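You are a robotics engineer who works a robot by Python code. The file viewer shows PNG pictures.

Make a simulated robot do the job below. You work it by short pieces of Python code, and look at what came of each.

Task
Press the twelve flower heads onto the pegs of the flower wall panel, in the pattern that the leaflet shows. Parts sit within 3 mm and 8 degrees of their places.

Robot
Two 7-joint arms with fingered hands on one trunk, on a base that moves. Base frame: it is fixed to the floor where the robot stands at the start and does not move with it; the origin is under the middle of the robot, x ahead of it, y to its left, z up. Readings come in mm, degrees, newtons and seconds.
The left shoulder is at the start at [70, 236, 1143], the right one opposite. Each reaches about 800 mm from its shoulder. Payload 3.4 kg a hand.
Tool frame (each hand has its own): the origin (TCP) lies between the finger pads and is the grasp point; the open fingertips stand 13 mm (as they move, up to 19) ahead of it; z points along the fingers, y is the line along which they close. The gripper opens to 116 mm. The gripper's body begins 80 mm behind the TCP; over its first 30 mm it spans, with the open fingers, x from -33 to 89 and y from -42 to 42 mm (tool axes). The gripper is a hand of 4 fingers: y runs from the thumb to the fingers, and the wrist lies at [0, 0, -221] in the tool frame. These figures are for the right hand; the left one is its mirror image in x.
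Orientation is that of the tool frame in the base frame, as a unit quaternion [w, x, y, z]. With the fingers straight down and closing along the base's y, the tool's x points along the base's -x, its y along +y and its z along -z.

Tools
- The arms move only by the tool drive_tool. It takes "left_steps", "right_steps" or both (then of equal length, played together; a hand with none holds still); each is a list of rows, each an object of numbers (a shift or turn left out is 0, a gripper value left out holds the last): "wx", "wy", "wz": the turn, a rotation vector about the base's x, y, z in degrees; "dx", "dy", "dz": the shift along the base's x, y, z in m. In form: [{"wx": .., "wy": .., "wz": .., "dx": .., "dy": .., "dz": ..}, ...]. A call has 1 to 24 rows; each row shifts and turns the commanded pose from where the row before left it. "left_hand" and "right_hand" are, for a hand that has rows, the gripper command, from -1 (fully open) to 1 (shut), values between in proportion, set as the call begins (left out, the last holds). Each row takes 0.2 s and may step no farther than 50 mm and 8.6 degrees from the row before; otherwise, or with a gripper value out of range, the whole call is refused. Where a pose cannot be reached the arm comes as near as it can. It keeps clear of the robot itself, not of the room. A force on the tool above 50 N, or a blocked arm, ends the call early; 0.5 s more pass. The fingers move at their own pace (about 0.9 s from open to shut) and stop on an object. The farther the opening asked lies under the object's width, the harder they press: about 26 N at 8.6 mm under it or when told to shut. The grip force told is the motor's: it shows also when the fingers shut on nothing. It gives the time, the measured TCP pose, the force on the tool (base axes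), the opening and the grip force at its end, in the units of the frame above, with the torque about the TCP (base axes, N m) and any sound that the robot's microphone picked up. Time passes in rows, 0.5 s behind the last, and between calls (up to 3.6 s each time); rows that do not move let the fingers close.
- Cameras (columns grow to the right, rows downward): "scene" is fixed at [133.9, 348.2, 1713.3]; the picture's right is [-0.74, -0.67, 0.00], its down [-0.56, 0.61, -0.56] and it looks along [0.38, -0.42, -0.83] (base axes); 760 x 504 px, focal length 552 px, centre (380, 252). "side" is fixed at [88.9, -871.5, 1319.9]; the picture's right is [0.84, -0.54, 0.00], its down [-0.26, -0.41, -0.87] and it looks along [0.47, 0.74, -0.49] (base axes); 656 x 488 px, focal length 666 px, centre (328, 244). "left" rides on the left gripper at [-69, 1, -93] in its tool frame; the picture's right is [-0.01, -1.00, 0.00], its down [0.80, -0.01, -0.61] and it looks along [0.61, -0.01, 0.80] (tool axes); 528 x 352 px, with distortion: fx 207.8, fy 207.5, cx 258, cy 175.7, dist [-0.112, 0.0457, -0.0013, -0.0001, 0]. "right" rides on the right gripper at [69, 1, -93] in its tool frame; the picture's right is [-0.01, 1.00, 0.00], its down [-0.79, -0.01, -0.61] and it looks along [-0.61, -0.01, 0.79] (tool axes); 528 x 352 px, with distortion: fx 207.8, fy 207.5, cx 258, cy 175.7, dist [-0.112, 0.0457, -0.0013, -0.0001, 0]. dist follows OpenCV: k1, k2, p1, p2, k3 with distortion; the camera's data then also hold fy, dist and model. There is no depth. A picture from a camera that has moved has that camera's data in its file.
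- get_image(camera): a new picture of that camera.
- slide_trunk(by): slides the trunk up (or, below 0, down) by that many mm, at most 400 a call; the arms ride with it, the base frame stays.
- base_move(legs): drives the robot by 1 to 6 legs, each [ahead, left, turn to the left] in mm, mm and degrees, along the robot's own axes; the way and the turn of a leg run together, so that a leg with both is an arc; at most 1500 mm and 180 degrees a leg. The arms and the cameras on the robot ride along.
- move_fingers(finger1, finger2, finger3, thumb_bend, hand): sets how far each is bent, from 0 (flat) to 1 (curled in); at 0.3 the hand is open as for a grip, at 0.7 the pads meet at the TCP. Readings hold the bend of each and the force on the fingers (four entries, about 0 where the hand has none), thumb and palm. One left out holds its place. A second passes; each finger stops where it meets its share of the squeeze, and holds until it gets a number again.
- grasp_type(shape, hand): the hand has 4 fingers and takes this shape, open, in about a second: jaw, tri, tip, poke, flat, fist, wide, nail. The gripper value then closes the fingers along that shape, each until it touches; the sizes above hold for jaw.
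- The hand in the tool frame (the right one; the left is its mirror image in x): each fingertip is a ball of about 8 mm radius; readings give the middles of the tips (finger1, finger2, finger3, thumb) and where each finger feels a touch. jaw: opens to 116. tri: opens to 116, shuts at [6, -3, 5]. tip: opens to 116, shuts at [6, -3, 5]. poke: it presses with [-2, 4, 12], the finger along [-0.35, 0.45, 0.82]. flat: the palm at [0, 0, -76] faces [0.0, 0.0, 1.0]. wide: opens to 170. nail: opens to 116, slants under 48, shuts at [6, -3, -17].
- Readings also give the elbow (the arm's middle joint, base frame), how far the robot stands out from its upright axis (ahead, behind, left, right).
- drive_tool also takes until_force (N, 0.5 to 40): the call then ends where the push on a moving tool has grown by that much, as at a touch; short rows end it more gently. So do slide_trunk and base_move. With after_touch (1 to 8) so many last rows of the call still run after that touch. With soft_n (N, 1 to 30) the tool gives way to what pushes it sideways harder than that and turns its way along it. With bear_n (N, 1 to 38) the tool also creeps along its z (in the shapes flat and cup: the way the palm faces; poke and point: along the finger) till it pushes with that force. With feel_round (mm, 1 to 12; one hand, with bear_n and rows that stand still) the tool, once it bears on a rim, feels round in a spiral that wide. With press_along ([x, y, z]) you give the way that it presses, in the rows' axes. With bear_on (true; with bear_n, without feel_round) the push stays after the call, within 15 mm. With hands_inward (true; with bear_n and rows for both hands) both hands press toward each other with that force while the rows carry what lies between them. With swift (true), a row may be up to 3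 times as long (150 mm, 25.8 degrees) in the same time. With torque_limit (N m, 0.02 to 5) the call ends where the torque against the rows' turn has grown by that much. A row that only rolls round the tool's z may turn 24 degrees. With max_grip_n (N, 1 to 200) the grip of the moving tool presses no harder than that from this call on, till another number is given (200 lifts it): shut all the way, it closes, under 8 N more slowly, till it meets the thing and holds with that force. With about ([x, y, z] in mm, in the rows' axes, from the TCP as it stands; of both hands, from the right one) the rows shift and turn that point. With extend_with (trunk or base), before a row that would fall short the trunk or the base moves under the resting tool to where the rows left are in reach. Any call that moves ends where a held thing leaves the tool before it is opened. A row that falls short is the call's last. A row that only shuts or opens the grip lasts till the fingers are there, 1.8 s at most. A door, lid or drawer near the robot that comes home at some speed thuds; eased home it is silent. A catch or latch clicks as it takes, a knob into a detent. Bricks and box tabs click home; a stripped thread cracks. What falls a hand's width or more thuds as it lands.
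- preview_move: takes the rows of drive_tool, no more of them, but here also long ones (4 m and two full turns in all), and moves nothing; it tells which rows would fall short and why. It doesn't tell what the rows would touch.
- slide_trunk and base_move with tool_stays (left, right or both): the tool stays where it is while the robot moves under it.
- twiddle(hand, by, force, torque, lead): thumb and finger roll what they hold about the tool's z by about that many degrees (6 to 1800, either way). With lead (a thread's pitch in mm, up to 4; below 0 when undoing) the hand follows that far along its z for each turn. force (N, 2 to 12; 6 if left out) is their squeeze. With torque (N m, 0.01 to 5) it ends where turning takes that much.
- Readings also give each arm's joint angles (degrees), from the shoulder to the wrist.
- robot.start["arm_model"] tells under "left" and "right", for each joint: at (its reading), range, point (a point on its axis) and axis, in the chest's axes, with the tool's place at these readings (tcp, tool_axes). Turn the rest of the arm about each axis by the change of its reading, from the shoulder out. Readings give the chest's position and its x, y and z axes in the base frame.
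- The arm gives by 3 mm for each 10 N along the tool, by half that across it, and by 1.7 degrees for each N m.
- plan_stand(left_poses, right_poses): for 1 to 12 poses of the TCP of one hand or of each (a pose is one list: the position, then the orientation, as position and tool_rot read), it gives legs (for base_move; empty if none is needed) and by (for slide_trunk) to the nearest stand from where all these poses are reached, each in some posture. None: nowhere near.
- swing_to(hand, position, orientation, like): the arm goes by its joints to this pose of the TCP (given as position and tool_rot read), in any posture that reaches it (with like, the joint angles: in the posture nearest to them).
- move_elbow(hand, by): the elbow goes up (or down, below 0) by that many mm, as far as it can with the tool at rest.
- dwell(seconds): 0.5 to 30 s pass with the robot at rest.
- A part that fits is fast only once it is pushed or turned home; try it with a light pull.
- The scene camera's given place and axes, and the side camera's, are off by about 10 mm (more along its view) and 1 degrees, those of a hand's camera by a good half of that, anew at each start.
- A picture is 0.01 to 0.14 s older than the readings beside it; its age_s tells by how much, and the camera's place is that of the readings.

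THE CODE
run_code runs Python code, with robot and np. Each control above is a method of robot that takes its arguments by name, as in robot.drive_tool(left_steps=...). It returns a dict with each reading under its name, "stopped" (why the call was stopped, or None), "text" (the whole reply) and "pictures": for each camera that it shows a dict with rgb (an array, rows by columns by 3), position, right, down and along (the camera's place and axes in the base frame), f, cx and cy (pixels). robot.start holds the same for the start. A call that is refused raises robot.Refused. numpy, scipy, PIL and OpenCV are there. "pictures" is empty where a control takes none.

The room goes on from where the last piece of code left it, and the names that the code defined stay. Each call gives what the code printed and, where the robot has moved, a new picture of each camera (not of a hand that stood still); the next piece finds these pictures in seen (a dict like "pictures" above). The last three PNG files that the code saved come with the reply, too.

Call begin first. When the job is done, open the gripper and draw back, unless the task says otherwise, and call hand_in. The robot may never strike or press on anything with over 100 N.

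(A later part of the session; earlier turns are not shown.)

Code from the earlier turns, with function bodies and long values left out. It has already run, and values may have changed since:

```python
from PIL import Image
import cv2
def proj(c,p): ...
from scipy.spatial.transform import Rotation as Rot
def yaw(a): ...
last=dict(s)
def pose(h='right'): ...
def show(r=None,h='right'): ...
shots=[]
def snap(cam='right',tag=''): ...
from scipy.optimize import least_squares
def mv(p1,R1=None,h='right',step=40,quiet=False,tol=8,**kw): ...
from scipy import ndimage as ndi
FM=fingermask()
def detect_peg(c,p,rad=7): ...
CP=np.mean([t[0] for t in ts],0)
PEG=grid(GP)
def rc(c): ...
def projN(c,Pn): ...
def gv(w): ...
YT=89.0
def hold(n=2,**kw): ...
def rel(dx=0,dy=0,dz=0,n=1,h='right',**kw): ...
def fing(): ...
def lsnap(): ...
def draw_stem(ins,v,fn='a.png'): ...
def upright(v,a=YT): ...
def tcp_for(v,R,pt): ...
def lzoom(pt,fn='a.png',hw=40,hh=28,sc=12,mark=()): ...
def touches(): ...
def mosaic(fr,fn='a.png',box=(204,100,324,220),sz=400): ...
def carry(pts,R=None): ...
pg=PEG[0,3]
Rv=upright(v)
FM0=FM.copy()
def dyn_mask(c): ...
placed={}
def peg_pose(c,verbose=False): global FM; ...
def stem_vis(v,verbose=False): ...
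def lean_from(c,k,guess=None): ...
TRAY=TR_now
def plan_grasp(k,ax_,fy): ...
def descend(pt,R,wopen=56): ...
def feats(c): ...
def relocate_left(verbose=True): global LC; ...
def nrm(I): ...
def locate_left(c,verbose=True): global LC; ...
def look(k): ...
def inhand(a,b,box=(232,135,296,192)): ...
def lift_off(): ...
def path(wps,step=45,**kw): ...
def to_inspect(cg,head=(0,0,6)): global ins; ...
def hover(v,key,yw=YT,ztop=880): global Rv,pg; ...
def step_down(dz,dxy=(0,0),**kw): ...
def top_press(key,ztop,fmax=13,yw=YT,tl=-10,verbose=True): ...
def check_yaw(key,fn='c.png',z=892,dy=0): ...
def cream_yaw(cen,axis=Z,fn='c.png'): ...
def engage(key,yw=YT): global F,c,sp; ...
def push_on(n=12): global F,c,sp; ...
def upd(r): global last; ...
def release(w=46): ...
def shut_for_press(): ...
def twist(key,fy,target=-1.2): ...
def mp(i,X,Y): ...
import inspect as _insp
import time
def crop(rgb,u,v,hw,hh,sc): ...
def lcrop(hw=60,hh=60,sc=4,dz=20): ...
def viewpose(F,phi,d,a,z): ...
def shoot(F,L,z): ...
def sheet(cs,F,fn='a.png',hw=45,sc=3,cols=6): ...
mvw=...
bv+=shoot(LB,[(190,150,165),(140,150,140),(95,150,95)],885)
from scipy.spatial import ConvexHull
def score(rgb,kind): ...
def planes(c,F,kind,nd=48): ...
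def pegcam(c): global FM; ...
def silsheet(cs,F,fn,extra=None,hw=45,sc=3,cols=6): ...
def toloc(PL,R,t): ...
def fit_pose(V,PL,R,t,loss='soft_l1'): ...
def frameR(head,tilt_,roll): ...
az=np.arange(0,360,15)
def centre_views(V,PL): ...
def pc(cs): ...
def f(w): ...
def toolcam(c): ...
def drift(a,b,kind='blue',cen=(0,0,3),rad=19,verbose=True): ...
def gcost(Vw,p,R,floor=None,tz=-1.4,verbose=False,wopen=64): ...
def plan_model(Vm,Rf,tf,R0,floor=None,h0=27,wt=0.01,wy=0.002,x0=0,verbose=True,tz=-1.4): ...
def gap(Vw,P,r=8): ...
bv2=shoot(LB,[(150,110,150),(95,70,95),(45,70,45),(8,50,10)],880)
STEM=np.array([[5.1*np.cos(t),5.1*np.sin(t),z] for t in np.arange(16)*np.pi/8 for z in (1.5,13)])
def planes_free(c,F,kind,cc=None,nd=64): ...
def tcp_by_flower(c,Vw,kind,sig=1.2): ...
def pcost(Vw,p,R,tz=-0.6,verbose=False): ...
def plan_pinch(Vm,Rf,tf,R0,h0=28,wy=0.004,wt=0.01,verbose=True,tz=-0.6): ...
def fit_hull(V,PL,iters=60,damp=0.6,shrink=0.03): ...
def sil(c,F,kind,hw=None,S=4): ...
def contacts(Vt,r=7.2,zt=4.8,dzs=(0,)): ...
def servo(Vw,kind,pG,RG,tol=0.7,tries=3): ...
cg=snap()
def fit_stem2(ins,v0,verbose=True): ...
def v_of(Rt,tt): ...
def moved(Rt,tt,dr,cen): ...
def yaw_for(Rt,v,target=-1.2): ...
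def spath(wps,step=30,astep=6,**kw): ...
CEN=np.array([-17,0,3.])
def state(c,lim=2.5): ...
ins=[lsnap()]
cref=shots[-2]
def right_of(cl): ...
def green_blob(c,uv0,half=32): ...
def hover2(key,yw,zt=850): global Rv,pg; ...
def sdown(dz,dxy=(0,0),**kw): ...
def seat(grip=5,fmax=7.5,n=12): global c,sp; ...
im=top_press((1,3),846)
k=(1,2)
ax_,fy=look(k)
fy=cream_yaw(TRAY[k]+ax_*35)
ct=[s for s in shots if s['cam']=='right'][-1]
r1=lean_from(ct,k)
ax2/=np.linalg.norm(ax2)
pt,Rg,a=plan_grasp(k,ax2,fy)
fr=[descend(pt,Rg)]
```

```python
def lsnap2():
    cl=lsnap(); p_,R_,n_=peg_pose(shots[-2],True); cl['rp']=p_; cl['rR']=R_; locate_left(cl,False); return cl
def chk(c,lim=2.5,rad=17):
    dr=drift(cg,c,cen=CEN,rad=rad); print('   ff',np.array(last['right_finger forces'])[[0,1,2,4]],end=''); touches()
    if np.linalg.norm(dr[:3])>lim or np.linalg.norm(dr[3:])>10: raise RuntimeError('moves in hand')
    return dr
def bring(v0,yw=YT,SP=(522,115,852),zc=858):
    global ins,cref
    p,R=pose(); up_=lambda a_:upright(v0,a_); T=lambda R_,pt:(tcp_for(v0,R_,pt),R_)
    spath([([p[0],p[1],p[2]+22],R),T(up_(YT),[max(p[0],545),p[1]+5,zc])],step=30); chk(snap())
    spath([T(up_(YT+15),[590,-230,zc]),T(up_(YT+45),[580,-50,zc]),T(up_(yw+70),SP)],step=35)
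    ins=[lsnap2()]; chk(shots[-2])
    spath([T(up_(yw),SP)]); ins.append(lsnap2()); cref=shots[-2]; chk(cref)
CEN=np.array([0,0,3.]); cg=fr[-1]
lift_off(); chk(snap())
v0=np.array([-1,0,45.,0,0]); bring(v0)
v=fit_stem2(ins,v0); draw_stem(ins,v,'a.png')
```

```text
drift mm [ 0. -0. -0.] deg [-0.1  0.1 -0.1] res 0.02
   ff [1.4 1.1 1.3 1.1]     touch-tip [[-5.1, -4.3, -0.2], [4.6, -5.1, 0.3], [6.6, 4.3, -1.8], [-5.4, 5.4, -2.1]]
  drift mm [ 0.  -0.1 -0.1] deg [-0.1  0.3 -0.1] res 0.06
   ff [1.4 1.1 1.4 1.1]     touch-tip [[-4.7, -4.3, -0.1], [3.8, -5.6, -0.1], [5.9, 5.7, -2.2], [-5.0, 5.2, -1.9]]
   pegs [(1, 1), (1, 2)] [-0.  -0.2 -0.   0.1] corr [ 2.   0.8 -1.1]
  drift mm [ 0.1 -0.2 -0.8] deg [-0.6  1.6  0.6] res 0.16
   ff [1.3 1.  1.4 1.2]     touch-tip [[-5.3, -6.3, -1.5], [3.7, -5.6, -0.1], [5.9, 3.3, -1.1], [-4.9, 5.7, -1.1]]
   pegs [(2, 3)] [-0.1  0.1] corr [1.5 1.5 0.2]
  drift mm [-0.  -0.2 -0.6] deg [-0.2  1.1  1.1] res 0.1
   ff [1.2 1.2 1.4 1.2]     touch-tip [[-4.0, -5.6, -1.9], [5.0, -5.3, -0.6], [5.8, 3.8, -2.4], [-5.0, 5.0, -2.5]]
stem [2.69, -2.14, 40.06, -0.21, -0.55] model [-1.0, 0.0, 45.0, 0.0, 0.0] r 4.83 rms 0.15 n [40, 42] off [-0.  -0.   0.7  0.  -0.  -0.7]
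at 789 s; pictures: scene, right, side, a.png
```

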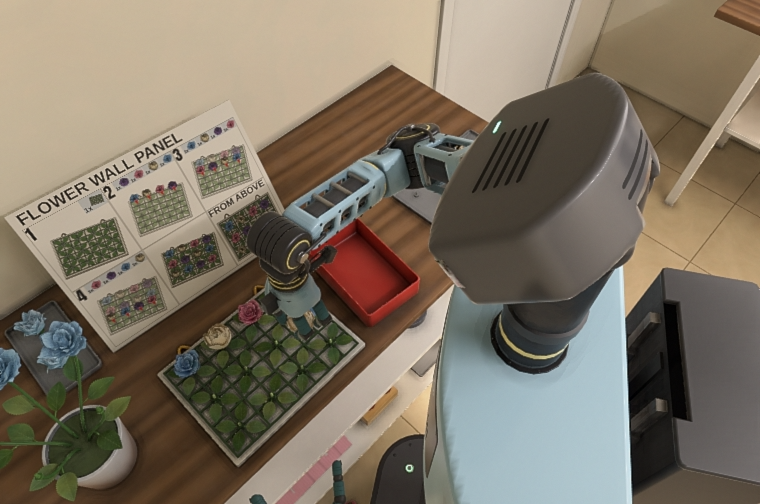

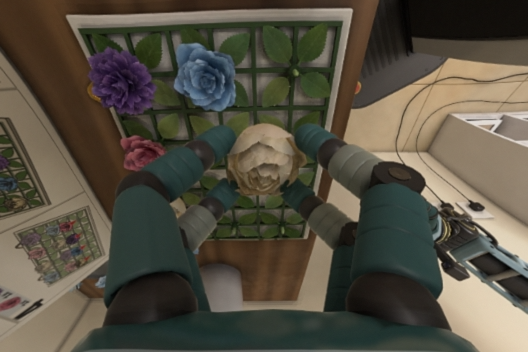

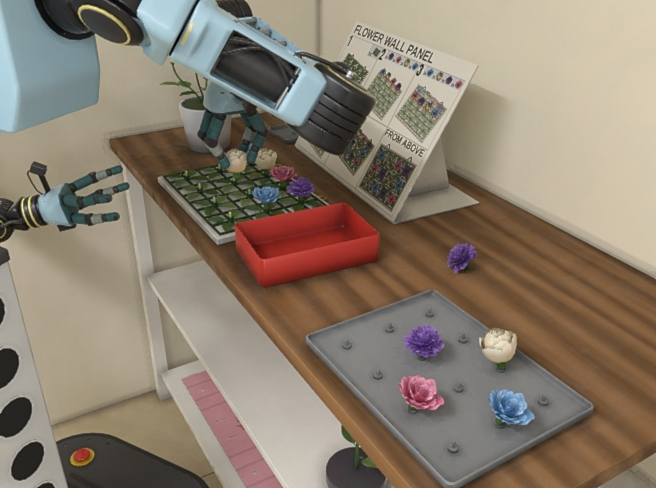

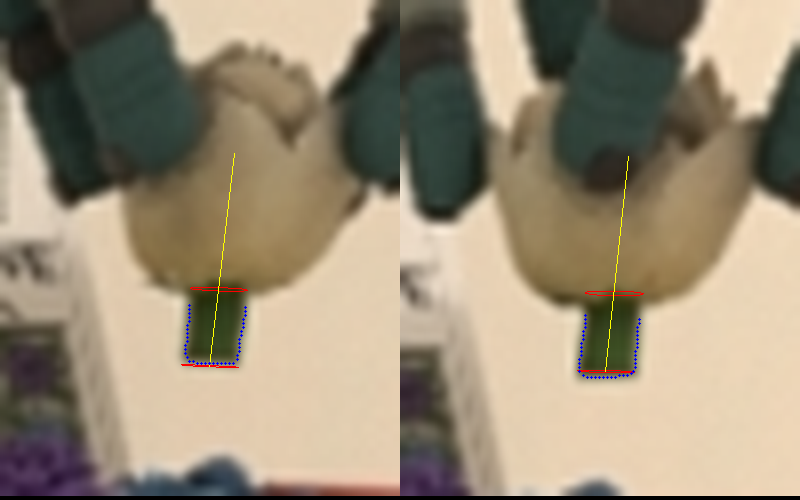

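```python
RES=0.6
def patch(cc,g,X,half):
    n=int(round(half/RES)); xs=np.arange(-n,n+1)*RES; P=np.stack(np.broadcast_arrays(X[0]+xs[None,:],X[1]+xs[:,None],X[2]+0*xs[None,:]),-1).reshape(-1,3)
    if ((P[[0,-1]]-cc['position'])@cc['along']).min()<30: return None,None
    u,v_=projN(cc,P); u=u.reshape(2*n+1,-1).astype('f'); v_=v_.reshape(2*n+1,-1).astype('f')
    if u.min()<1 or v_.min()<1 or u.max()>526 or v_.max()>350: return None,None
    return cv2.remap(g,u,v_,cv2.INTER_CUBIC),(u,v_)
def prep(c):
    if 'g_' not in c:
        rgb=c['rgb'].astype('f')+3; c['g_']=np.log(rgb.mean(2)).astype('f')
        b=cv2.GaussianBlur(rgb,(0,0),1.0); R_,G_,B_=b[...,0],b[...,1],b[...,2]
        bad=(B_>G_*1.02)&(B_>R_*1.1)|((R_>G_*1.3))|((G_>R_*1.1)&(B_>R_*1.02))
        c['bad_']=(ndi.binary_dilation(ndi.binary_opening(bad,iterations=2),iterations=2)|dyn_mask(c)).astype('f')
    return c['g_'],c['bad_']
def okpatch(c,cc,X,half):
    g,bad=prep(c); d=cc['position']-X; dist=np.linalg.norm(d)
    if d[2]/dist<0.55 or dist>300: return None
    p,uv=patch(cc,g,X,half)
    if p is None or cv2.remap(bad,*uv,cv2.INTER_NEAREST).mean()>0.02: return None
    return p
def zn(p): p=p-p.mean(); return p/(p.std()+0.02)
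def build_lm(views,LM0=None):
    LM=[]; XY=[(x,y) for x in np.arange(478,662,14.) for y in np.arange(62,312,14.)] if LM0 is None else [l[0][:2] for l in LM0]
    for i,(x,y) in enumerate(XY):
        if LM0 is None and np.linalg.norm(PEG[:,:,:2]-[x,y],axis=2).min()<16: continue
        vs=[c for c in views if okpatch(c,c['cc'],np.array([x,y,796.]),10) is not None]
        if len(vs)<5: continue
        best=None
        for z in (np.arange(791,802.1,1.) if LM0 is None else LM0[i][0][2]+np.arange(-1.5,1.6,0.5)):
            X=np.array([x,y,z]); ps=[patch(c['cc'],c['g_'],X,9)[0] for c in vs]; ps=np.array([zn(p) for p in ps if p is not None]); m=zn(np.median(ps,0)); sc=np.sort((ps*m).mean((1,2)))[len(ps)//4:].mean()
            if best is None or sc>best[0]: best=(sc,X,m.astype('f'))
        gy,gx=np.gradient(cv2.GaussianBlur(best[2],(0,0),1)); ev=np.linalg.eigvalsh([[np.mean(gx*gx),np.mean(gx*gy)],[np.mean(gx*gy),np.mean(gy*gy)]])
        if best[0]>0.62 and ev[0]>0.25*ev[1]: LM.append((best[1],best[2]))
    return LM
def locate(c,cc0=None,search=4.2,verbose=False,pegs=True):
    global FM
    cc=rc(c); ci=cc0 or cc; ob=[]
    for X,T_ in LM:
        p=okpatch(c,ci,X,9)
        if p is None: continue
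        p,_=patch(ci,c['g_'],X,9+search)
        if p is None: continue
        Rm=cv2.matchTemplate(p,T_,cv2.TM_CCOEFF_NORMED); j,i=np.unravel_index(Rm.argmax(),Rm.shape); n=Rm.shape[0]
        if Rm.max()<0.75 or not(0<i<n-1 and 0<j<n-1): continue
        sp_=lambda a,b,c_:0.5*(a-c_)/(a-2*b+c_)
        o=np.array([i+sp_(*Rm[j,i-1:i+2])-n//2,j+sp_(*Rm[j-1:j+2,i])-n//2,0])*RES; ob.append((X,proj(ci,X+o),1.0))
    nl=len(ob)
    if pegs:
        FM=dyn_mask(c)
        for i in range(3):
            for j in range(4):
                if (i,j) in placed: continue
                try: uv=detect_peg(ci,PEG[i,j],4)
                except Exception: uv=None
                if uv is not None: ob.append((PEG[i,j],uv,pegs*1.0))
        FM=FM0
    def mk(w):
        d=dict(cc); d['position']=cc['position']+w[:3]; M=Rot.from_rotvec(np.radians(w[3:]))
        for k_ in('right','down','along'): d[k_]=M.apply(cc[k_])
        return d
    if not ob: return cc,np.zeros(6),0
    P=np.array([o[0] for o in ob]); U=np.array([o[1] for o in ob]); Wt=np.array([o[2] for o in ob])
    def f(w):
        u,v_=projN(mk(w),P); return np.r_[w[:3]/SIGP*0.25,w[3:]/SIGR*0.25,(u-U[:,0])*Wt,(v_-U[:,1])*Wt]
    r=least_squares(f,np.zeros(6),loss='soft_l1',f_scale=0.4); r=least_squares(f,r.x,loss='cauchy',f_scale=0.4)
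    if verbose: print('   lm',nl,'pegs',len(ob)-nl,'w',r.x.round(2).tolist(),'med',round(float(np.median(np.abs(r.fun[6:]))),2))
    return mk(r.x),r.x,len(ob)
SIGP,SIGR=1.5,0.15
t0=time.time(); _pl=dict(placed); del placed[(1,3)]
VW=mvw+bv+bv2; LM=build_lm(VW); print(len(LM),time.time()-t0)
for it in range(2):
    for c in VW: c['cc']=locate(c,c['cc'],pegs=3,verbose=it==1)[0]
    LM=build_lm(VW,LM if it else None); print(len(LM),np.percentile([l[0][2] for l in LM],[10,50,90]),time.time()-t0)
placed.update(_pl)
for c in ins: locate(right_of(c),verbose=True); locate(right_of(c),verbose=True,pegs=False)
print(np.array([l[0] for l in LM])[:,:2].min(0),np.array([l[0] for l in LM])[:,:2].max(0))
```

```text
59 8.97868299484253
59 [791. 793. 795.] 21.257736682891846
   lm 18 pegs 3 w [2.15, -9.47, 5.19, 2.66, -0.08, -0.25] med 0.71
   lm 10 pegs 1 w [2.54, 0.8, 0.39, -0.02, -0.01, -1.09] med 0.53
   lm 33 pegs 4 w [3.07, 0.78, 0.13, 0.35, 0.04, -0.58] med 0.3
   lm 50 pegs 6 w [1.49, 1.77, -0.74, 0.29, -0.29, -0.69] med 0.2
   lm 27 pegs 3 w [0.82, 1.54, 0.49, -0.07, -0.09, -0.62] med 0.2
   lm 33 pegs 2 w [1.13, 0.52, 1.2, 0.0, 0.01, -0.62] med 0.2
   lm 22 pegs 2 w [2.91, -0.11, 0.56, 0.12, 0.1, -0.46] med 0.3
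   lm 24 pegs 3 w [2.03, 0.38, -0.66, 0.06, 0.01, -0.33] med 0.22
   lm 14 pegs 1 w [1.67, 0.17, 0.17, 0.1, -0.09, -0.17] med 0.15
   lm 7 pegs 0 w [0.52, 0.11, -0.45, 0.04, -0.13, -0.07] med 0.25
   lm 26 pegs 1 w [1.39, -1.09, -0.87, -0.05, -0.04, -0.63] med 0.26
   lm 14 pegs 1 w [2.17, -0.43, -0.21, -0.1, -0.04, -0.46] med 0.28
   lm 33 pegs 5 w [1.46, 0.7, -0.47, -0.23, -0.12, -0.52] med 0.17
   lm 43 pegs 4 w [0.99, 1.59, 0.02, -0.12, 0.01, -0.55] med 0.15
   lm 47 pegs 4 w [2.94, 1.12, 0.87, -0.13, 0.09, -0.56] med 0.15
   lm 43 pegs 5 w [1.8, 2.18, -0.07, 0.02, -0.14, -0.68] med 0.18
   lm 45 pegs 3 w [1.99, 2.08, -0.6, 0.19, -0.12, -0.65] med 0.16
   lm 48 pegs 6 w [2.13, 1.4, 0.17, 0.17, -0.26, -0.59] med 0.25
   lm 31 pegs 4 w [2.3, -0.57, 0.28, -0.08, -0.05, -0.48] med 0.25
   lm 26 pegs 1 w [1.03, 2.06, 1.36, -0.48, 0.01, -0.31] med 0.2
   lm 21 pegs 2 w [0.45, 2.01, -0.55, -0.14, -0.09, -0.66] med 0.28
   lm 20 pegs 2 w [1.52, -0.09, -1.11, 0.05, -0.05, -0.44] med 0.22
   lm 29 pegs 4 w [1.24, 0.53, 0.77, -0.1, 0.05, -0.59] med 0.14
   lm 25 pegs 3 w [2.05, 0.93, 0.16, 0.04, -0.01, -0.62] med 0.17
   lm 37 pegs 5 w [2.05, 1.4, 0.74, 0.05, -0.05, -0.75] med 0.2
58 [791.5 793.  795.1] 27.504171133041382
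   lm 7 pegs 2 w [2.99, 0.57, -1.36, 0.02, 0.03, -0.43] med 0.24
   lm 7 pegs 0 w [2.77, 0.44, -1.21, 0.03, -0.02, -0.37] med 0.17
   lm 10 pegs 1 w [1.24, 1.4, -0.35, 0.02, -0.01, -0.64] med 0.09
   lm 10 pegs 0 w [1.31, 1.36, -0.46, 0.04, -0.01, -0.63] med 0.09
[478.  76.] [660. 300.]
at 789 s; pictures: none, as the robot has not moved
```

```python
_src=_insp.getsource(locate).replace("np.r_[w[:3]/SIGP*0.25,w[3:]/SIGR*0.25,","np.r_[(w[:3]-W0[:3])/SIGP*0.25,(w[3:]-W0[3:])/SIGR*0.25,").replace("cc=rc(c); ci=cc0 or cc; ob=[]","cc=rc(c); ci=cc0 or shifted(cc,W0); ob=[]").replace("if not ob: return cc,np.zeros(6),0","if not ob: return ci,W0.copy(),0").replace("least_squares(f,np.zeros(6),loss='soft_l1'","least_squares(f,W0.copy(),loss='soft_l1'")
def shifted(cc,w):
    d=dict(cc); d['position']=cc['position']+w[:3]; M=Rot.from_rotvec(np.radians(w[3:]))
    for k_ in('right','down','along'): d[k_]=M.apply(cc[k_])
    return d
exec(_src); W0=np.array([1.8,1.0,0,0,-0.03,-0.55]); SIGP,SIGR=1.2,0.13
peg_pose_old=peg_pose
def peg_pose(c,verbose=False):
    d,w,n=locate(c,verbose=verbose,pegs=1.5); cc=rc(c); p=(c['tp']+c['position']-c['tR'].apply(CP))/2; M=Rot.from_rotvec(np.radians(w[3:]))
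    return d['position']+M.apply(p-cc['position']),M*c['tR'],n
for c in ins:
    p_,R_,n_=peg_pose(right_of(c),True); c['rp']=p_; c['rR']=R_
v=fit_stem2(ins,np.array([2.7,-2,40,1.5,-2.]))
def hover2(key,yw,zt=856):
    global pg,Rv
    pg=PEG[key]; Rv=upright(v,yw)
    spath([(tcp_for(v,Rv,[pg[0]-2,pg[1]-1,zt]),Rv),(tcp_for(v,Rv,[pg[0]-2,pg[1]-1,830]),Rv)])
    c,sp=stem_vis(v); rel(*(pg+[0,0,12]-sp),n=2)
    c,sp=stem_vis(v,True); print('hover',sp-pg)
    for it in range(4):
        e=(pg-sp)[:2]
        if np.linalg.norm(e)<0.7 and sp[2]-pg[2]<9.5: break
        rel(e[0]*0.6,e[1]*0.6,-min(2.5,max(0,sp[2]-pg[2]-8))); c,sp=stem_vis(v); print('     ',sp-pg)
    drift(cref,c,cen=CEN,rad=16); return c,sp
c,sp=hover2((1,2),YT-1)
lzoom(pg+[0,0,10],'a.png',hw=30,hh=28,mark=[pg,sp]);
```

```text
lm 28 pegs 2 w [3.01, 0.84, -0.51, -0.11, -0.06, -0.45] med 0.18
   lm 10 pegs 1 w [1.23, 1.45, -0.44, 0.01, -0.01, -0.64] med 0.07
stem [2.59, -1.62, 40.05, 1.05, -2.14] model [2.7, -2.0, 40.0, 1.5, -2.0] r 4.84 rms 0.16 n [41, 41] off [-0.  -0.   0.3  0.  -0.  -0.3]
   lm 11 pegs 2 w [2.6, 0.3, 0.46, -0.09, -0.01, -0.54] med 0.29
hover [-0.2 -0.6 12.5]
      [-0.6  0.6  9.2]
      [-1.   0.2  7.9]
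      [-0.4 -0.3  8.1]
  drift mm [-0.1 -0.   0. ] deg [-0.1 -0.2 -0.1] res 0.03
at 793 s; pictures: scene, right, side, a.png
```

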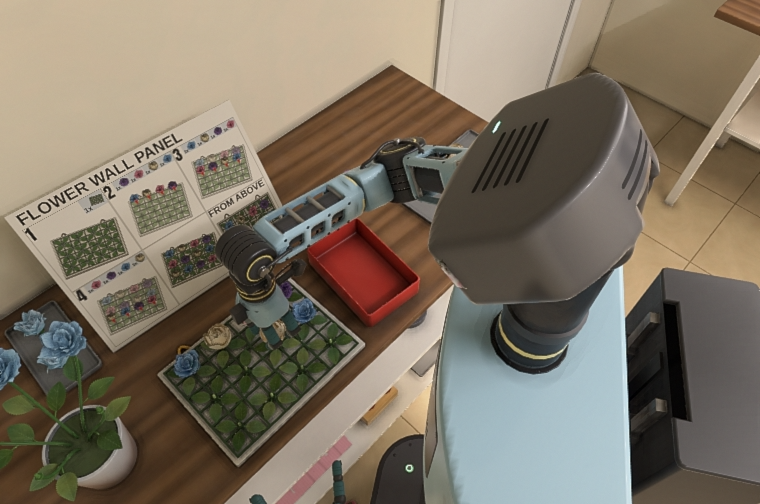

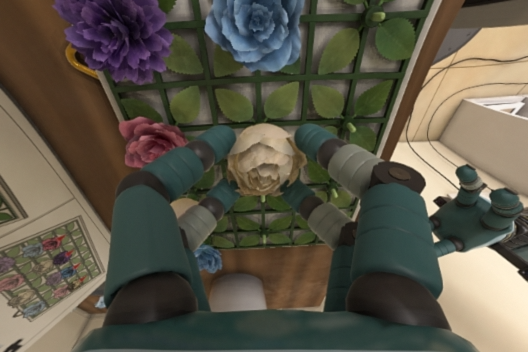

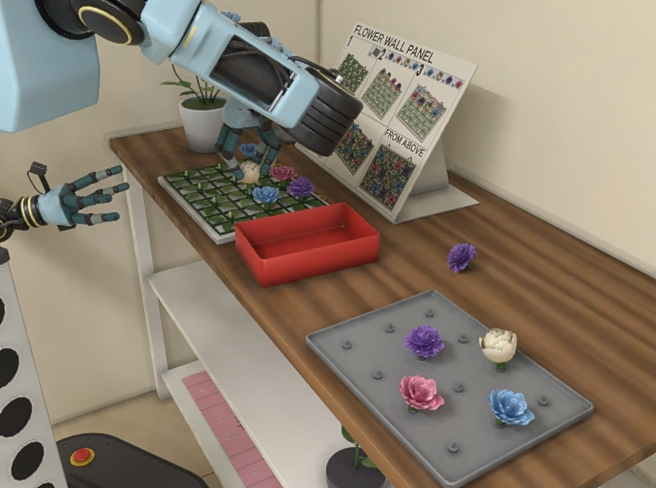

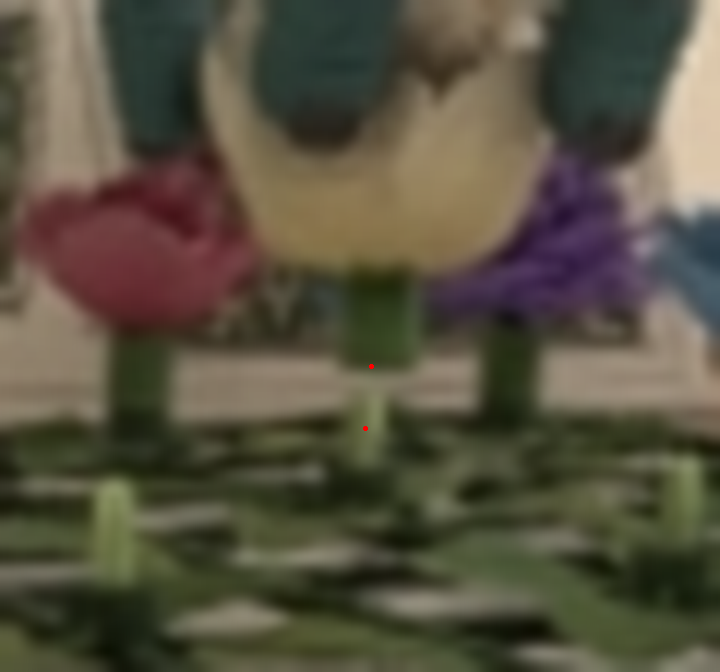

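```python
SNAP=[]
def sdown(dz,dxy=(0,0),**kw):
    upd(robot.drive_tool(right_steps=[dict(dx=dxy[0]/1000,dy=dxy[1]/1000,dz=-dz/1000),{},{}],**kw))
    if 'snap' in last['text']: SNAP.append(tuple(pg.round()))
    c,sp=stem_vis(v); F=np.array(last['right_mean force']); dr=drift(cref,c,cen=CEN,verbose=False,rad=16)
    print('stem',np.round(sp-pg,1),'F',F.round(1),'ff',np.array(last['right_finger forces'])[[0,1,2,4]],'drift',dr[:3].round(1),dr[3:].round(0))
    return c,sp,F,dr
def seat(grip=5,fmax=11,n=18,wrel=48,slip=2.4):
    global c,sp
    tight=False; n0=len(SNAP); Fm=0; F=np.zeros(3)
    for it in range(n):
        h=sp[2]-pg[2]; e=(pg-sp)[:2]; kw={}
        if not tight and h<5.3: kw=dict(max_grip_n=grip); tight=True
        dxy=e*0.5 if (h>5.5 and np.linalg.norm(e)>0.4) else (np.clip(F[:2]*0.2,-0.4,0.4) if h<3.5 else (0,0))
        c,sp,F,dr=sdown(1.3,dxy,**kw); Fm=max(Fm,F[2])
        if F[2]>fmax or np.linalg.norm(dr[:3])>slip or np.linalg.norm(dr[3:])>7 or sp[2]-pg[2]<-8 or len(SNAP)>n0: break
    touches(); im0=lzoom(pg+[0,0,12],None,hw=30,hh=32,mark=[pg,sp]); on=Fm>2.2 and sp[2]-pg[2]<1.5
    if on:
        hold(3,right_hand=gv(wrel)); rel(0,0,60,n=5)
    W=Image.new('RGB',(1440,768)); W.paste(im0,(0,0)); W.paste(lzoom(pg+[0,0,12],None,hw=30,hh=32,mark=[pg]),(720,0)); W.save('a.png')
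    print('released' if on else 'STILL HELD','snapped' if len(SNAP)>n0 else 'no snap')
seat(3.5)
```

```text
stem [ 0.4 -0.1  6.8] F [-0.4  0.1  0.1] ff [1.4 1.  1.4 1.2] drift [-0.1 -0.   0. ] [-0. -0. -0.]
stem [ 0.5 -0.2  5.4] F [ 0.2  0.1 -0.2] ff [1.2 1.1 1.4 1.2] drift [-0.1 -0.   0. ] [-0. -0. -0.]
stem [0.3 0.1 4.2] F [0.4 0.8 0.9] ff [1.2 1.4 1.4 1.3] drift [ 0.1 -0.1 -0.4] [-1. -2.  0.]
stem [0.2 0.1 3. ] F [0.4 0.7 1.5] ff [2.6 2.4 2.5 2.1] drift [-0.1 -0.3 -0.2] [-0. -2.  0.]
stem [0.9 0.8 2.3] F [-0.4  0.2  2.2] ff [2.7 2.5 2.5 2.5] drift [-0.2 -0.2 -0.5] [-1. -1.  0.]
stem [0.5 0.8 1.8] F [-0.4  0.4  3. ] ff [2.7 2.4 2.6 2.1] drift [-0.3 -0.3 -0.8] [-1. -1. -0.]
stem [0.7 0.6 0.6] F [-0.   0.6  3.6] ff [2.8 2.5 2.7 2.2] drift [-0.3 -0.4 -1. ] [-1. -1.  0.]
stem [ 0.3  0.9 -0.6] F [-0.2  1.4  4.6] ff [3.  2.6 2.9 2.2] drift [-0.4 -0.4 -1.2] [-1. -1. -0.]
stem [ 0.4  0.8 -0.7] F [-0.2  0.4  5.5] ff [2.9 3.1 3.2 2.4] drift [-0.3 -0.  -1.7] [ 0. -0.  0.]
stem [ 0.3  0.9 -2.2] F [-0.3  0.2  5.6] ff [2.7 2.7 2.7 2.5] drift [-0.1 -0.  -2.9] [ 1. -0.  0.]
     touch-tip [[-5.4, -4.1, -1.8], [5.6, -3.5, -1.5], [4.6, 2.8, -1.7], [-4.2, 3.4, -1.3]]
released no snap
at 804 s; pictures: scene, right, side, a.png
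```

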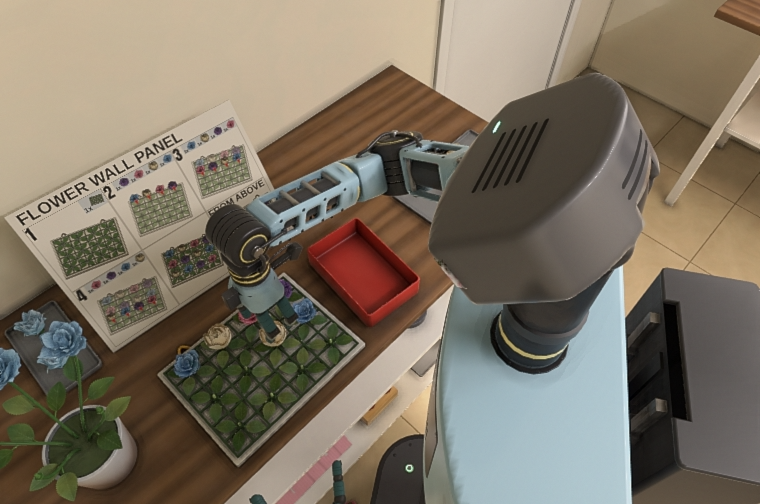

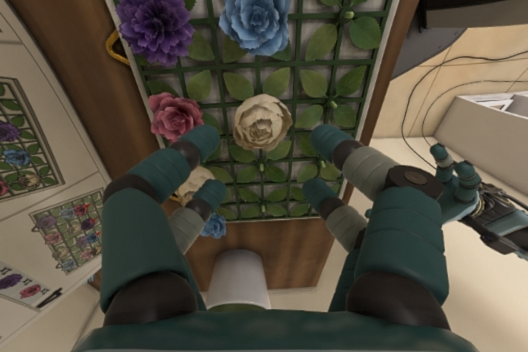

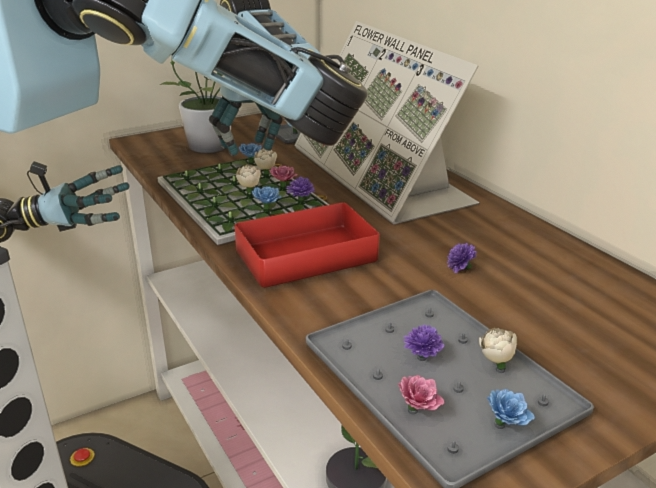

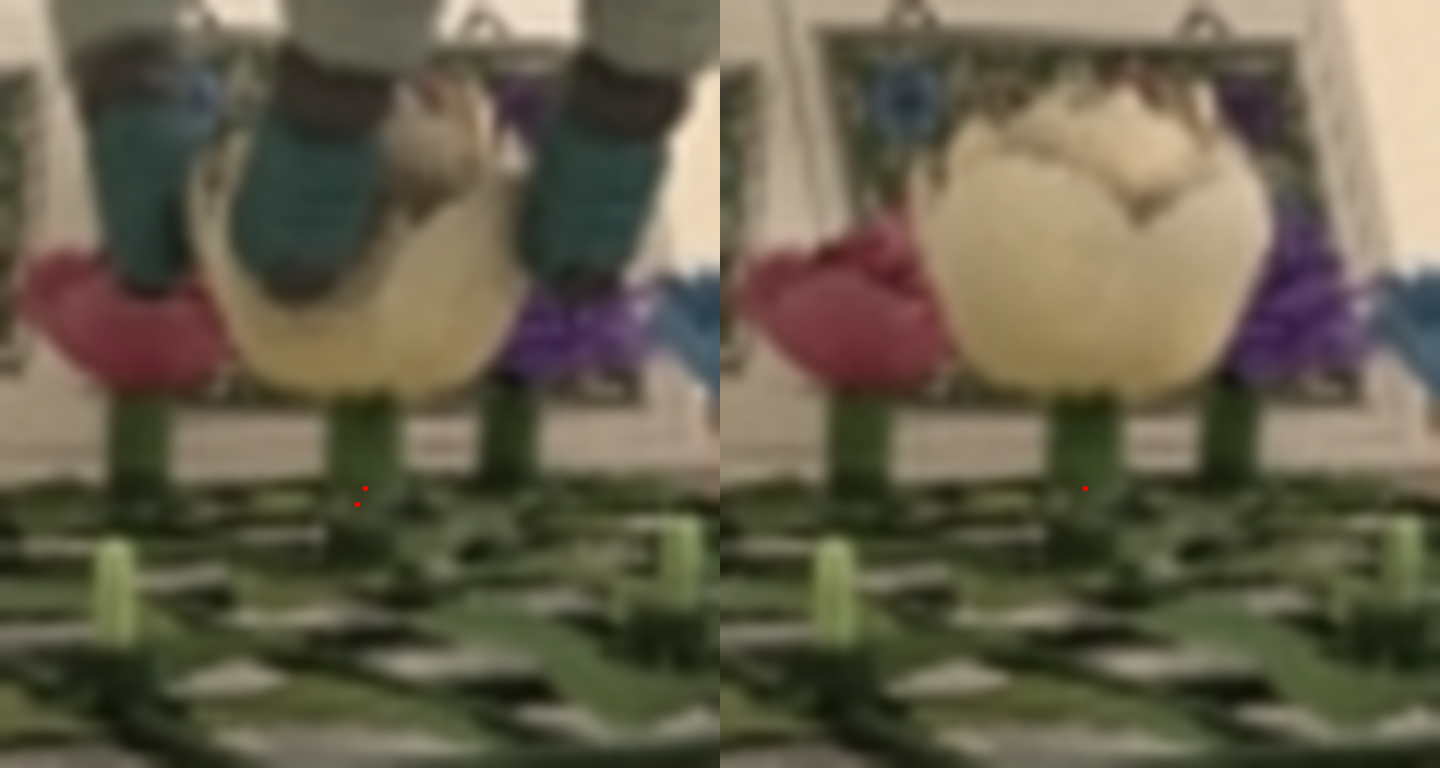

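```python
placed[(1,2)]='cream'
def top_press(key,ztop,fmax=13,yw=YT,tl=-10,fsnap=9.5):
    pg=PEG[key]; R=yaw(yw)*Rot.from_euler('y',tl,degrees=True)
    tips=np.array(last['right_fingertips']); pad=np.array([19,(tips[0,1]+tips[3,1])/2,4.6])
    tgt=np.array([pg[0],pg[1],ztop+8+8])
    path([(tgt+[-2,-1,12]-R.apply(pad),R)],step=20)
    c=snap(); p,Rr,_=peg_pose(c); rel(*(tgt-p-Rr.apply(pad)),n=2)
    c=snap(); p,Rr,_=peg_pose(c); e=tgt-p-Rr.apply(pad)
    if np.linalg.norm(e[:2])>1.2: rel(e[0]*0.8,e[1]*0.8,0)
    log=[]; sn=False
    rel(0,0,-4.5)
    for it in range(16):
        upd(robot.drive_tool(right_steps=[dict(dz=-0.0015),{},{}])); sn=sn or 'snap' in last['text']
        c=snap(); p,Rr,_=peg_pose(c); q=p+Rr.apply(pad); F=np.array(last['right_mean force'])
        log.append((round(float(q[2]-8),1),round(float(F[2]),1)))
        if F[2]>(fsnap if sn else fmax) or np.linalg.norm(F[:2])>4: break
    print('press (pad bottom z, N)',log,'side',F[:2],'off',(q-pg)[:2],'SNAP' if sn else 'no snap')
    im=lzoom(pg+[0,0,15],None,hw=30,hh=28,mark=[pg])
    rel(0,0,40,n=4); return im
shut_for_press(); im=top_press((1,2),857.5); im.save('b.png'); show()
```

```text
>>> heard: snap at 815.3
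press (pad bottom z, N) [(860.3, -0.3), (859.2, 1.0), (858.7, 4.3), (857.8, 6.9), (856.5, 7.5), (854.4, 6.5), (853.8, 6.9), (853.5, 10.7)] side [-0.4 -0.6] off [-0.8 -0.5] SNAP
right t 818.1 p [566.2 167.4 905. ] rot [ 7.4 -8.1 88.7] F [0.4, -0.3, -0.2] T [-0.01, 0.02, 0.05] w 0.2 g 14.9 stop None
at 818 s; pictures: scene, right, side, b.png
```

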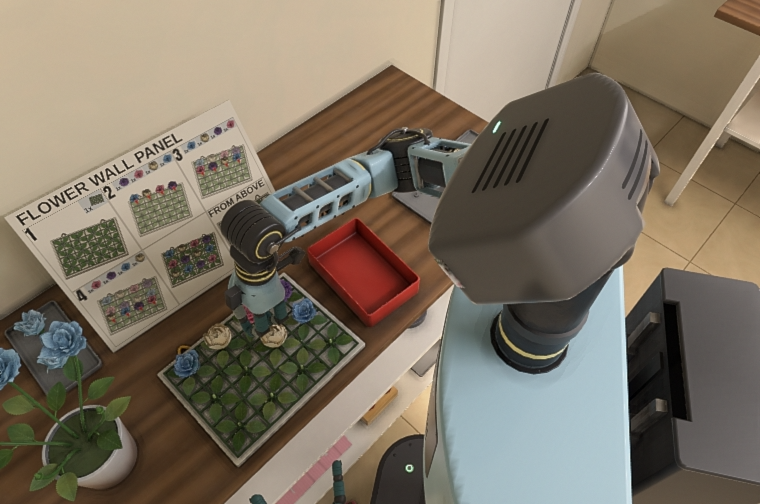

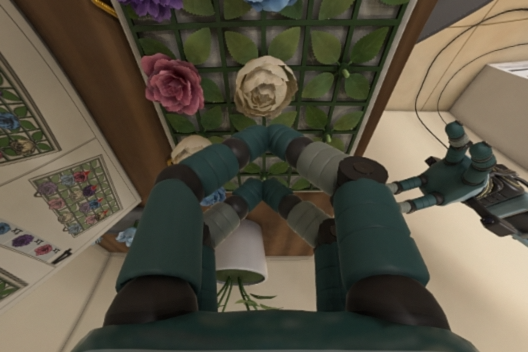

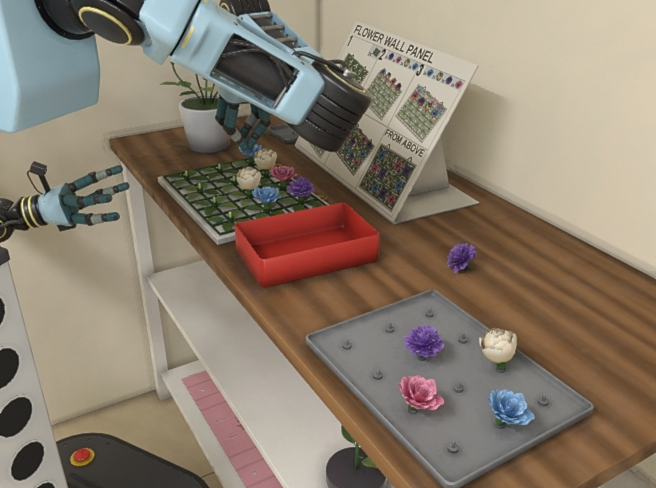

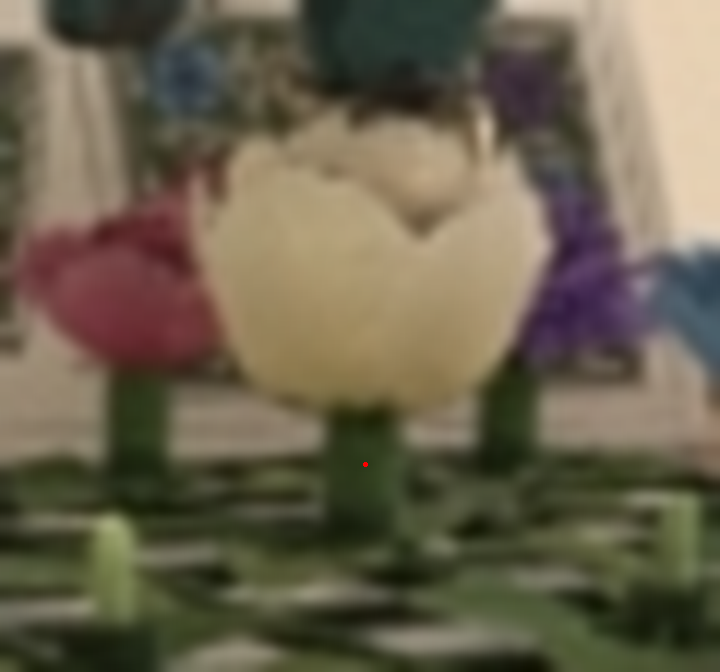

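```python
FU=np.array([PEG[0,3][0],PEG[0,3][1],826.])
rel(0,0,0,right_hand=-1,max_grip_n=1.5)
uvw=shoot(FU,[(-70,75,5),(-30,110,5),(10,170,15),(45,160,45),(45,60,45),(90,160,90),(90,50,90),(135,150,135),(175,110,160),(225,75,170)],890)
LP=np.array([735,-235,797.])
lpv=shoot(LP,[(150,90,140),(95,130,95),(95,40,95),(45,110,45),(0,140,15),(-30,70,10)],868)
for c in uvw: c['cc']=locate(c,verbose=True)[0]
PLu=[planes(c,FU,'purple') for c in uvw]; PLq=[planes(c,LP,'purple') for c in lpv]
silsheet(uvw,FU,'a.png',cols=5); silsheet(lpv,LP,'b.png'); show()
```

```text
lm 3 pegs 0 w [2.25, 1.26, 0.91, 0.03, -0.05, -0.56] med 0.18
   lm 21 pegs 2 w [3.62, 1.22, 0.98, 0.08, -0.06, -0.64] med 0.24
   lm 20 pegs 3 w [2.03, 2.58, 0.55, 0.04, -0.15, -0.54] med 0.2
   lm 7 pegs 0 w [0.87, 3.9, -2.98, -0.03, 0.01, -0.53] med 0.24
   lm 18 pegs 1 w [0.91, 0.18, 0.92, -0.08, -0.0, -0.58] med 0.38
   lm 3 pegs 0 w [1.11, -0.16, -0.09, -0.0, -0.01, -0.48] med 0.31
   lm 12 pegs 1 w [1.07, 0.39, -0.25, -0.05, -0.06, -0.49] med 0.21
   lm 1 pegs 0 w [-1.9, -0.48, -0.28, -0.05, -0.01, -0.49] med 0.05
   lm 6 pegs 0 w [1.11, -1.14, -2.13, -0.02, -0.05, -0.48] med 0.14
   lm 19 pegs 1 w [2.46, -0.49, 0.93, -0.31, -0.05, -0.51] med 0.35
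right t 849.6 p [ 743.5 -187.2  869. ] rot [ 0.1  0.2 10.2] F [0.1, 0.5, -1.2] T [-0.03, -0.01, 0.03] w 115.0 g 0.0 stop None
at 850 s; pictures: scene, right, side, a.png, b.png
```

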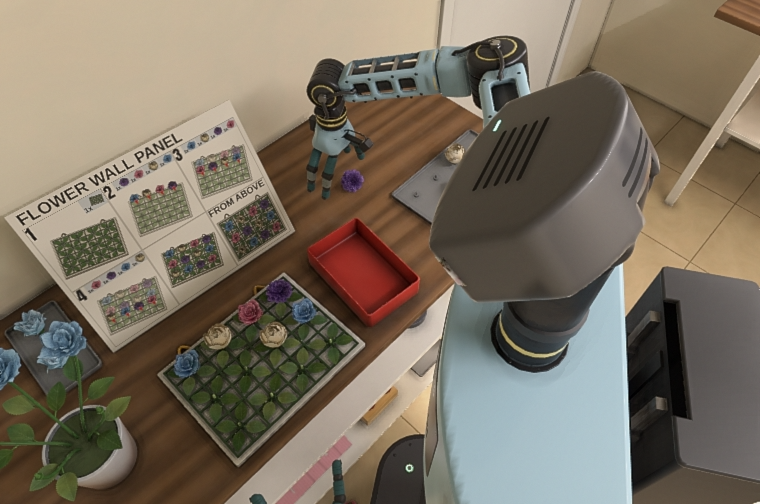

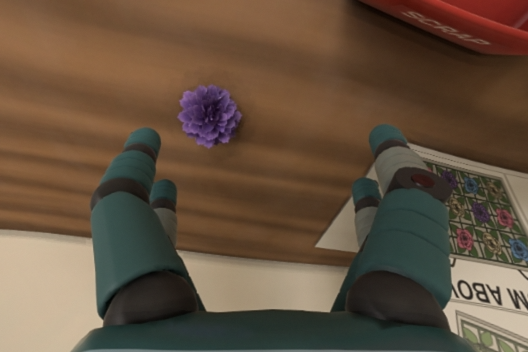

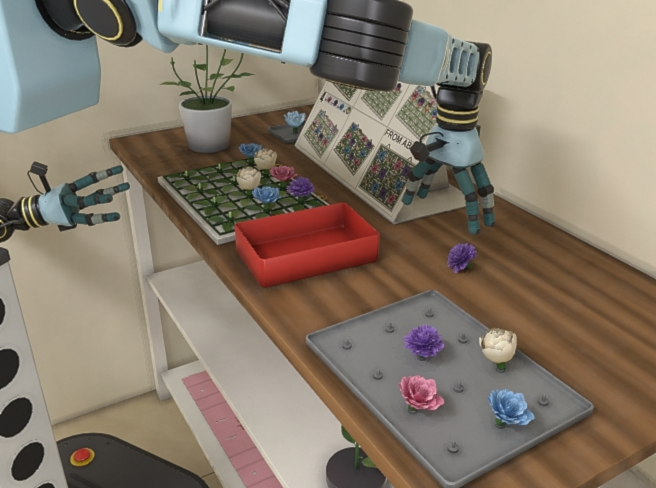

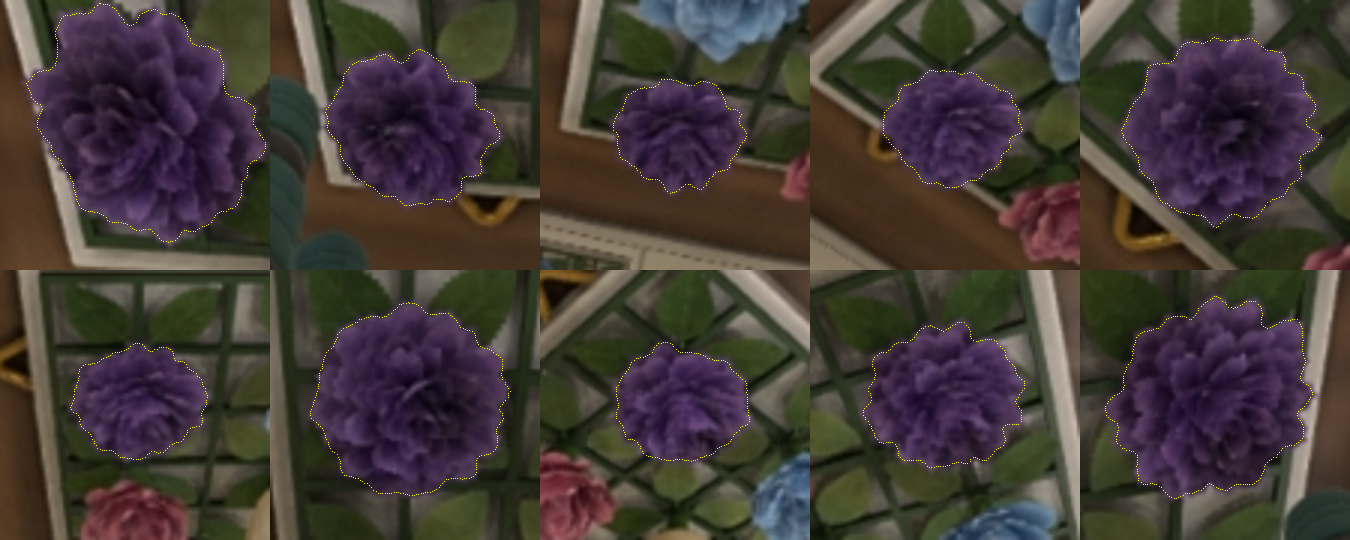

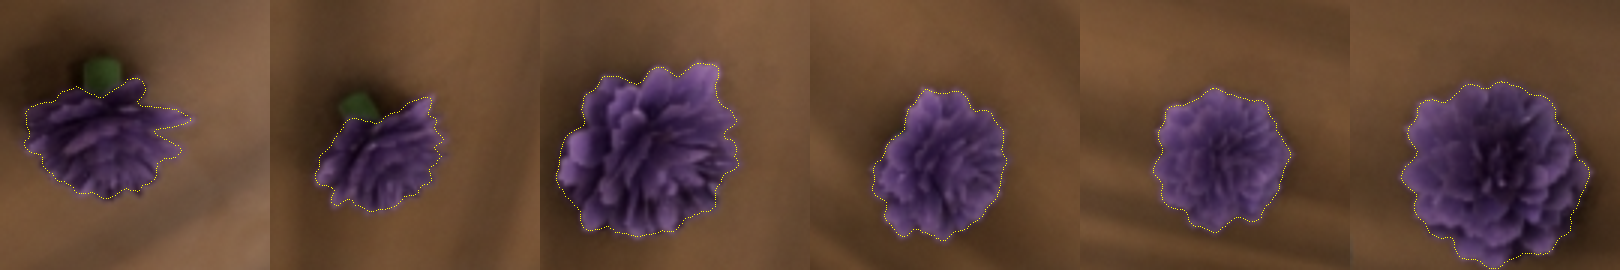

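```python
U0=[]
for r_,z_,n_ in ((10,14,8),(20,17,20),(23,22,24),(20,29,20),(14,36,14),(5,41,6)):
    U0+=[[r_*np.cos(t),r_*np.sin(t),z_] for t in np.arange(n_)*2*np.pi/n_+z_]
U0=np.array(U0); Ru,tu=Rot.from_euler('z',5,degrees=True),np.r_[PEG[0,3][:2],801.]
Uv,res=fit_hull(U0,toloc(PLu,Ru,tu),30)
for it in range(3): Uv,res=fit_hull(Uv,centre_views(Uv,toloc(PLu,Ru,tu)),25)
print(res.std())
cands=[]
for roll in range(0,360,15):
    R=frameR(150,43,roll); cands.append((*fit_pose(Uv,PLq,R,LP+[0,0,3]-R.apply([0,0,27])),roll))
cands.sort(key=lambda x:x[2]); print([(round(c[2],2),c[0].as_euler('ZYZ',degrees=True).round(0).tolist()) for c in cands[:10]])
Rq,tq=cands[0][:2]
for it in range(4):
    Uv,res=fit_hull(Uv,centre_views(Uv,toloc(PLu,Ru,tu)+toloc(PLq,Rq,tq)),25); Rq,tq,e=fit_pose(Uv,PLq,Rq,tq)
print(res.std(),e,Rq.as_euler('ZYZ',degrees=True),tq,(Rq.apply(Uv)+tq)[:,2].min(),(Rq.apply(STEM)+tq)[:,2].min())
VU=Uv[ConvexHull(Uv).vertices]
print([(int(a_),VU[(VU@[np.cos(np.radians(a_)),np.sin(np.radians(a_)),0]).argmax()].round(0).tolist()) for a_ in az])
silsheet(lpv,LP,'b.png',[(Rq.apply(VU)+tq,(255,0,0)),(Rq.apply(STEM)+tq,(255,255,255))])
k=(1,1); FT=TRAY[k]+[0,0,27]
tv=shoot(FT,[(30,130,40),(90,150,89),(140,110,130),(89,50,89)],872); PLt=[planes(c,FT,'purple') for c in tv]
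cands=[]
for roll in (-30,-15,0,15,30):
    R=Rot.from_euler('z',roll,degrees=True); cands.append((*fit_pose(VU,PLt,R,TRAY[k]+[0,0,3]),roll))
cands.sort(key=lambda x:x[2]); print([(round(c[2],2),c[0].as_euler('xyz',degrees=True).round(0).tolist(),(c[1]-TRAY[k]).round(1).tolist()) for c in cands])
Rf,tf=cands[0][:2]; silsheet(tv,FT,'a.png',[(Rf.apply(VU)+tf,(255,0,0)),(Rf.apply(STEM)+tf,(255,255,255))],sc=4,cols=4)
```

```text
0.3343471644306166
[(0.98, [139.0, 39.0, 9.0]), (0.98, [139.0, 39.0, 9.0]), (0.98, [139.0, 39.0, 9.0]), (0.98, [139.0, 39.0, 9.0]), (0.98, [139.0, 39.0, 9.0]), (1.15, [147.0, 40.0, -85.0]), (1.15, [148.0, 41.0, -75.0]), (1.17, [150.0, 41.0, -55.0]), (1.17, [150.0, 42.0, -55.0]), (1.21, [152.0, 49.0, 170.0])]
0.3848966246326974 0.7378739353647995 [137.8  39.5  10.8] [ 753.9 -239.   782.5] 780.9381353933934 780.430870645539
[(0, [25.0, -2.0, 21.0]), (15, [25.0, 1.0, 23.0]), (30, [18.0, 16.0, 13.0]), (45, [18.0, 16.0, 13.0]), (60, [5.0, 27.0, 17.0]), (75, [5.0, 27.0, 17.0]), (90, [5.0, 27.0, 17.0]), (105, [-5.0, 26.0, 21.0]), (120, [-16.0, 21.0, 23.0]), (135, [-16.0, 21.0, 23.0]), (150, [-23.0, 12.0, 24.0]), (165, [-23.0, 12.0, 24.0]), (180, [-26.0, 1.0, 22.0]), (195, [-24.0, -10.0, 25.0]), (210, [-24.0, -10.0, 25.0]), (225, [-24.0, -10.0, 25.0]), (240, [-14.0, -20.0, 18.0]), (255, [-1.0, -24.0, 22.0]), (270, [-1.0, -24.0, 22.0]), (285, [14.0, -20.0, 24.0]), (300, [14.0, -20.0, 24.0]), (315, [18.0, -17.0, 22.0]), (330, [20.0, -13.0, 16.0]), (345, [25.0, -2.0, 21.0])]
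[(0.55, [5.0, -1.0, -1.0], [2.0, 0.8, 3.7]), (0.55, [5.0, -1.0, -1.0], [2.0, 0.8, 3.7]), (0.55, [5.0, -1.0, -1.0], [1.9, 0.9, 3.6]), (0.55, [5.0, -1.0, -0.0], [1.8, 0.9, 3.6]), (0.55, [5.0, -1.0, -0.0], [1.8, 0.9, 3.6])]
at 859 s; pictures: scene, right, side, b.png, a.png
```

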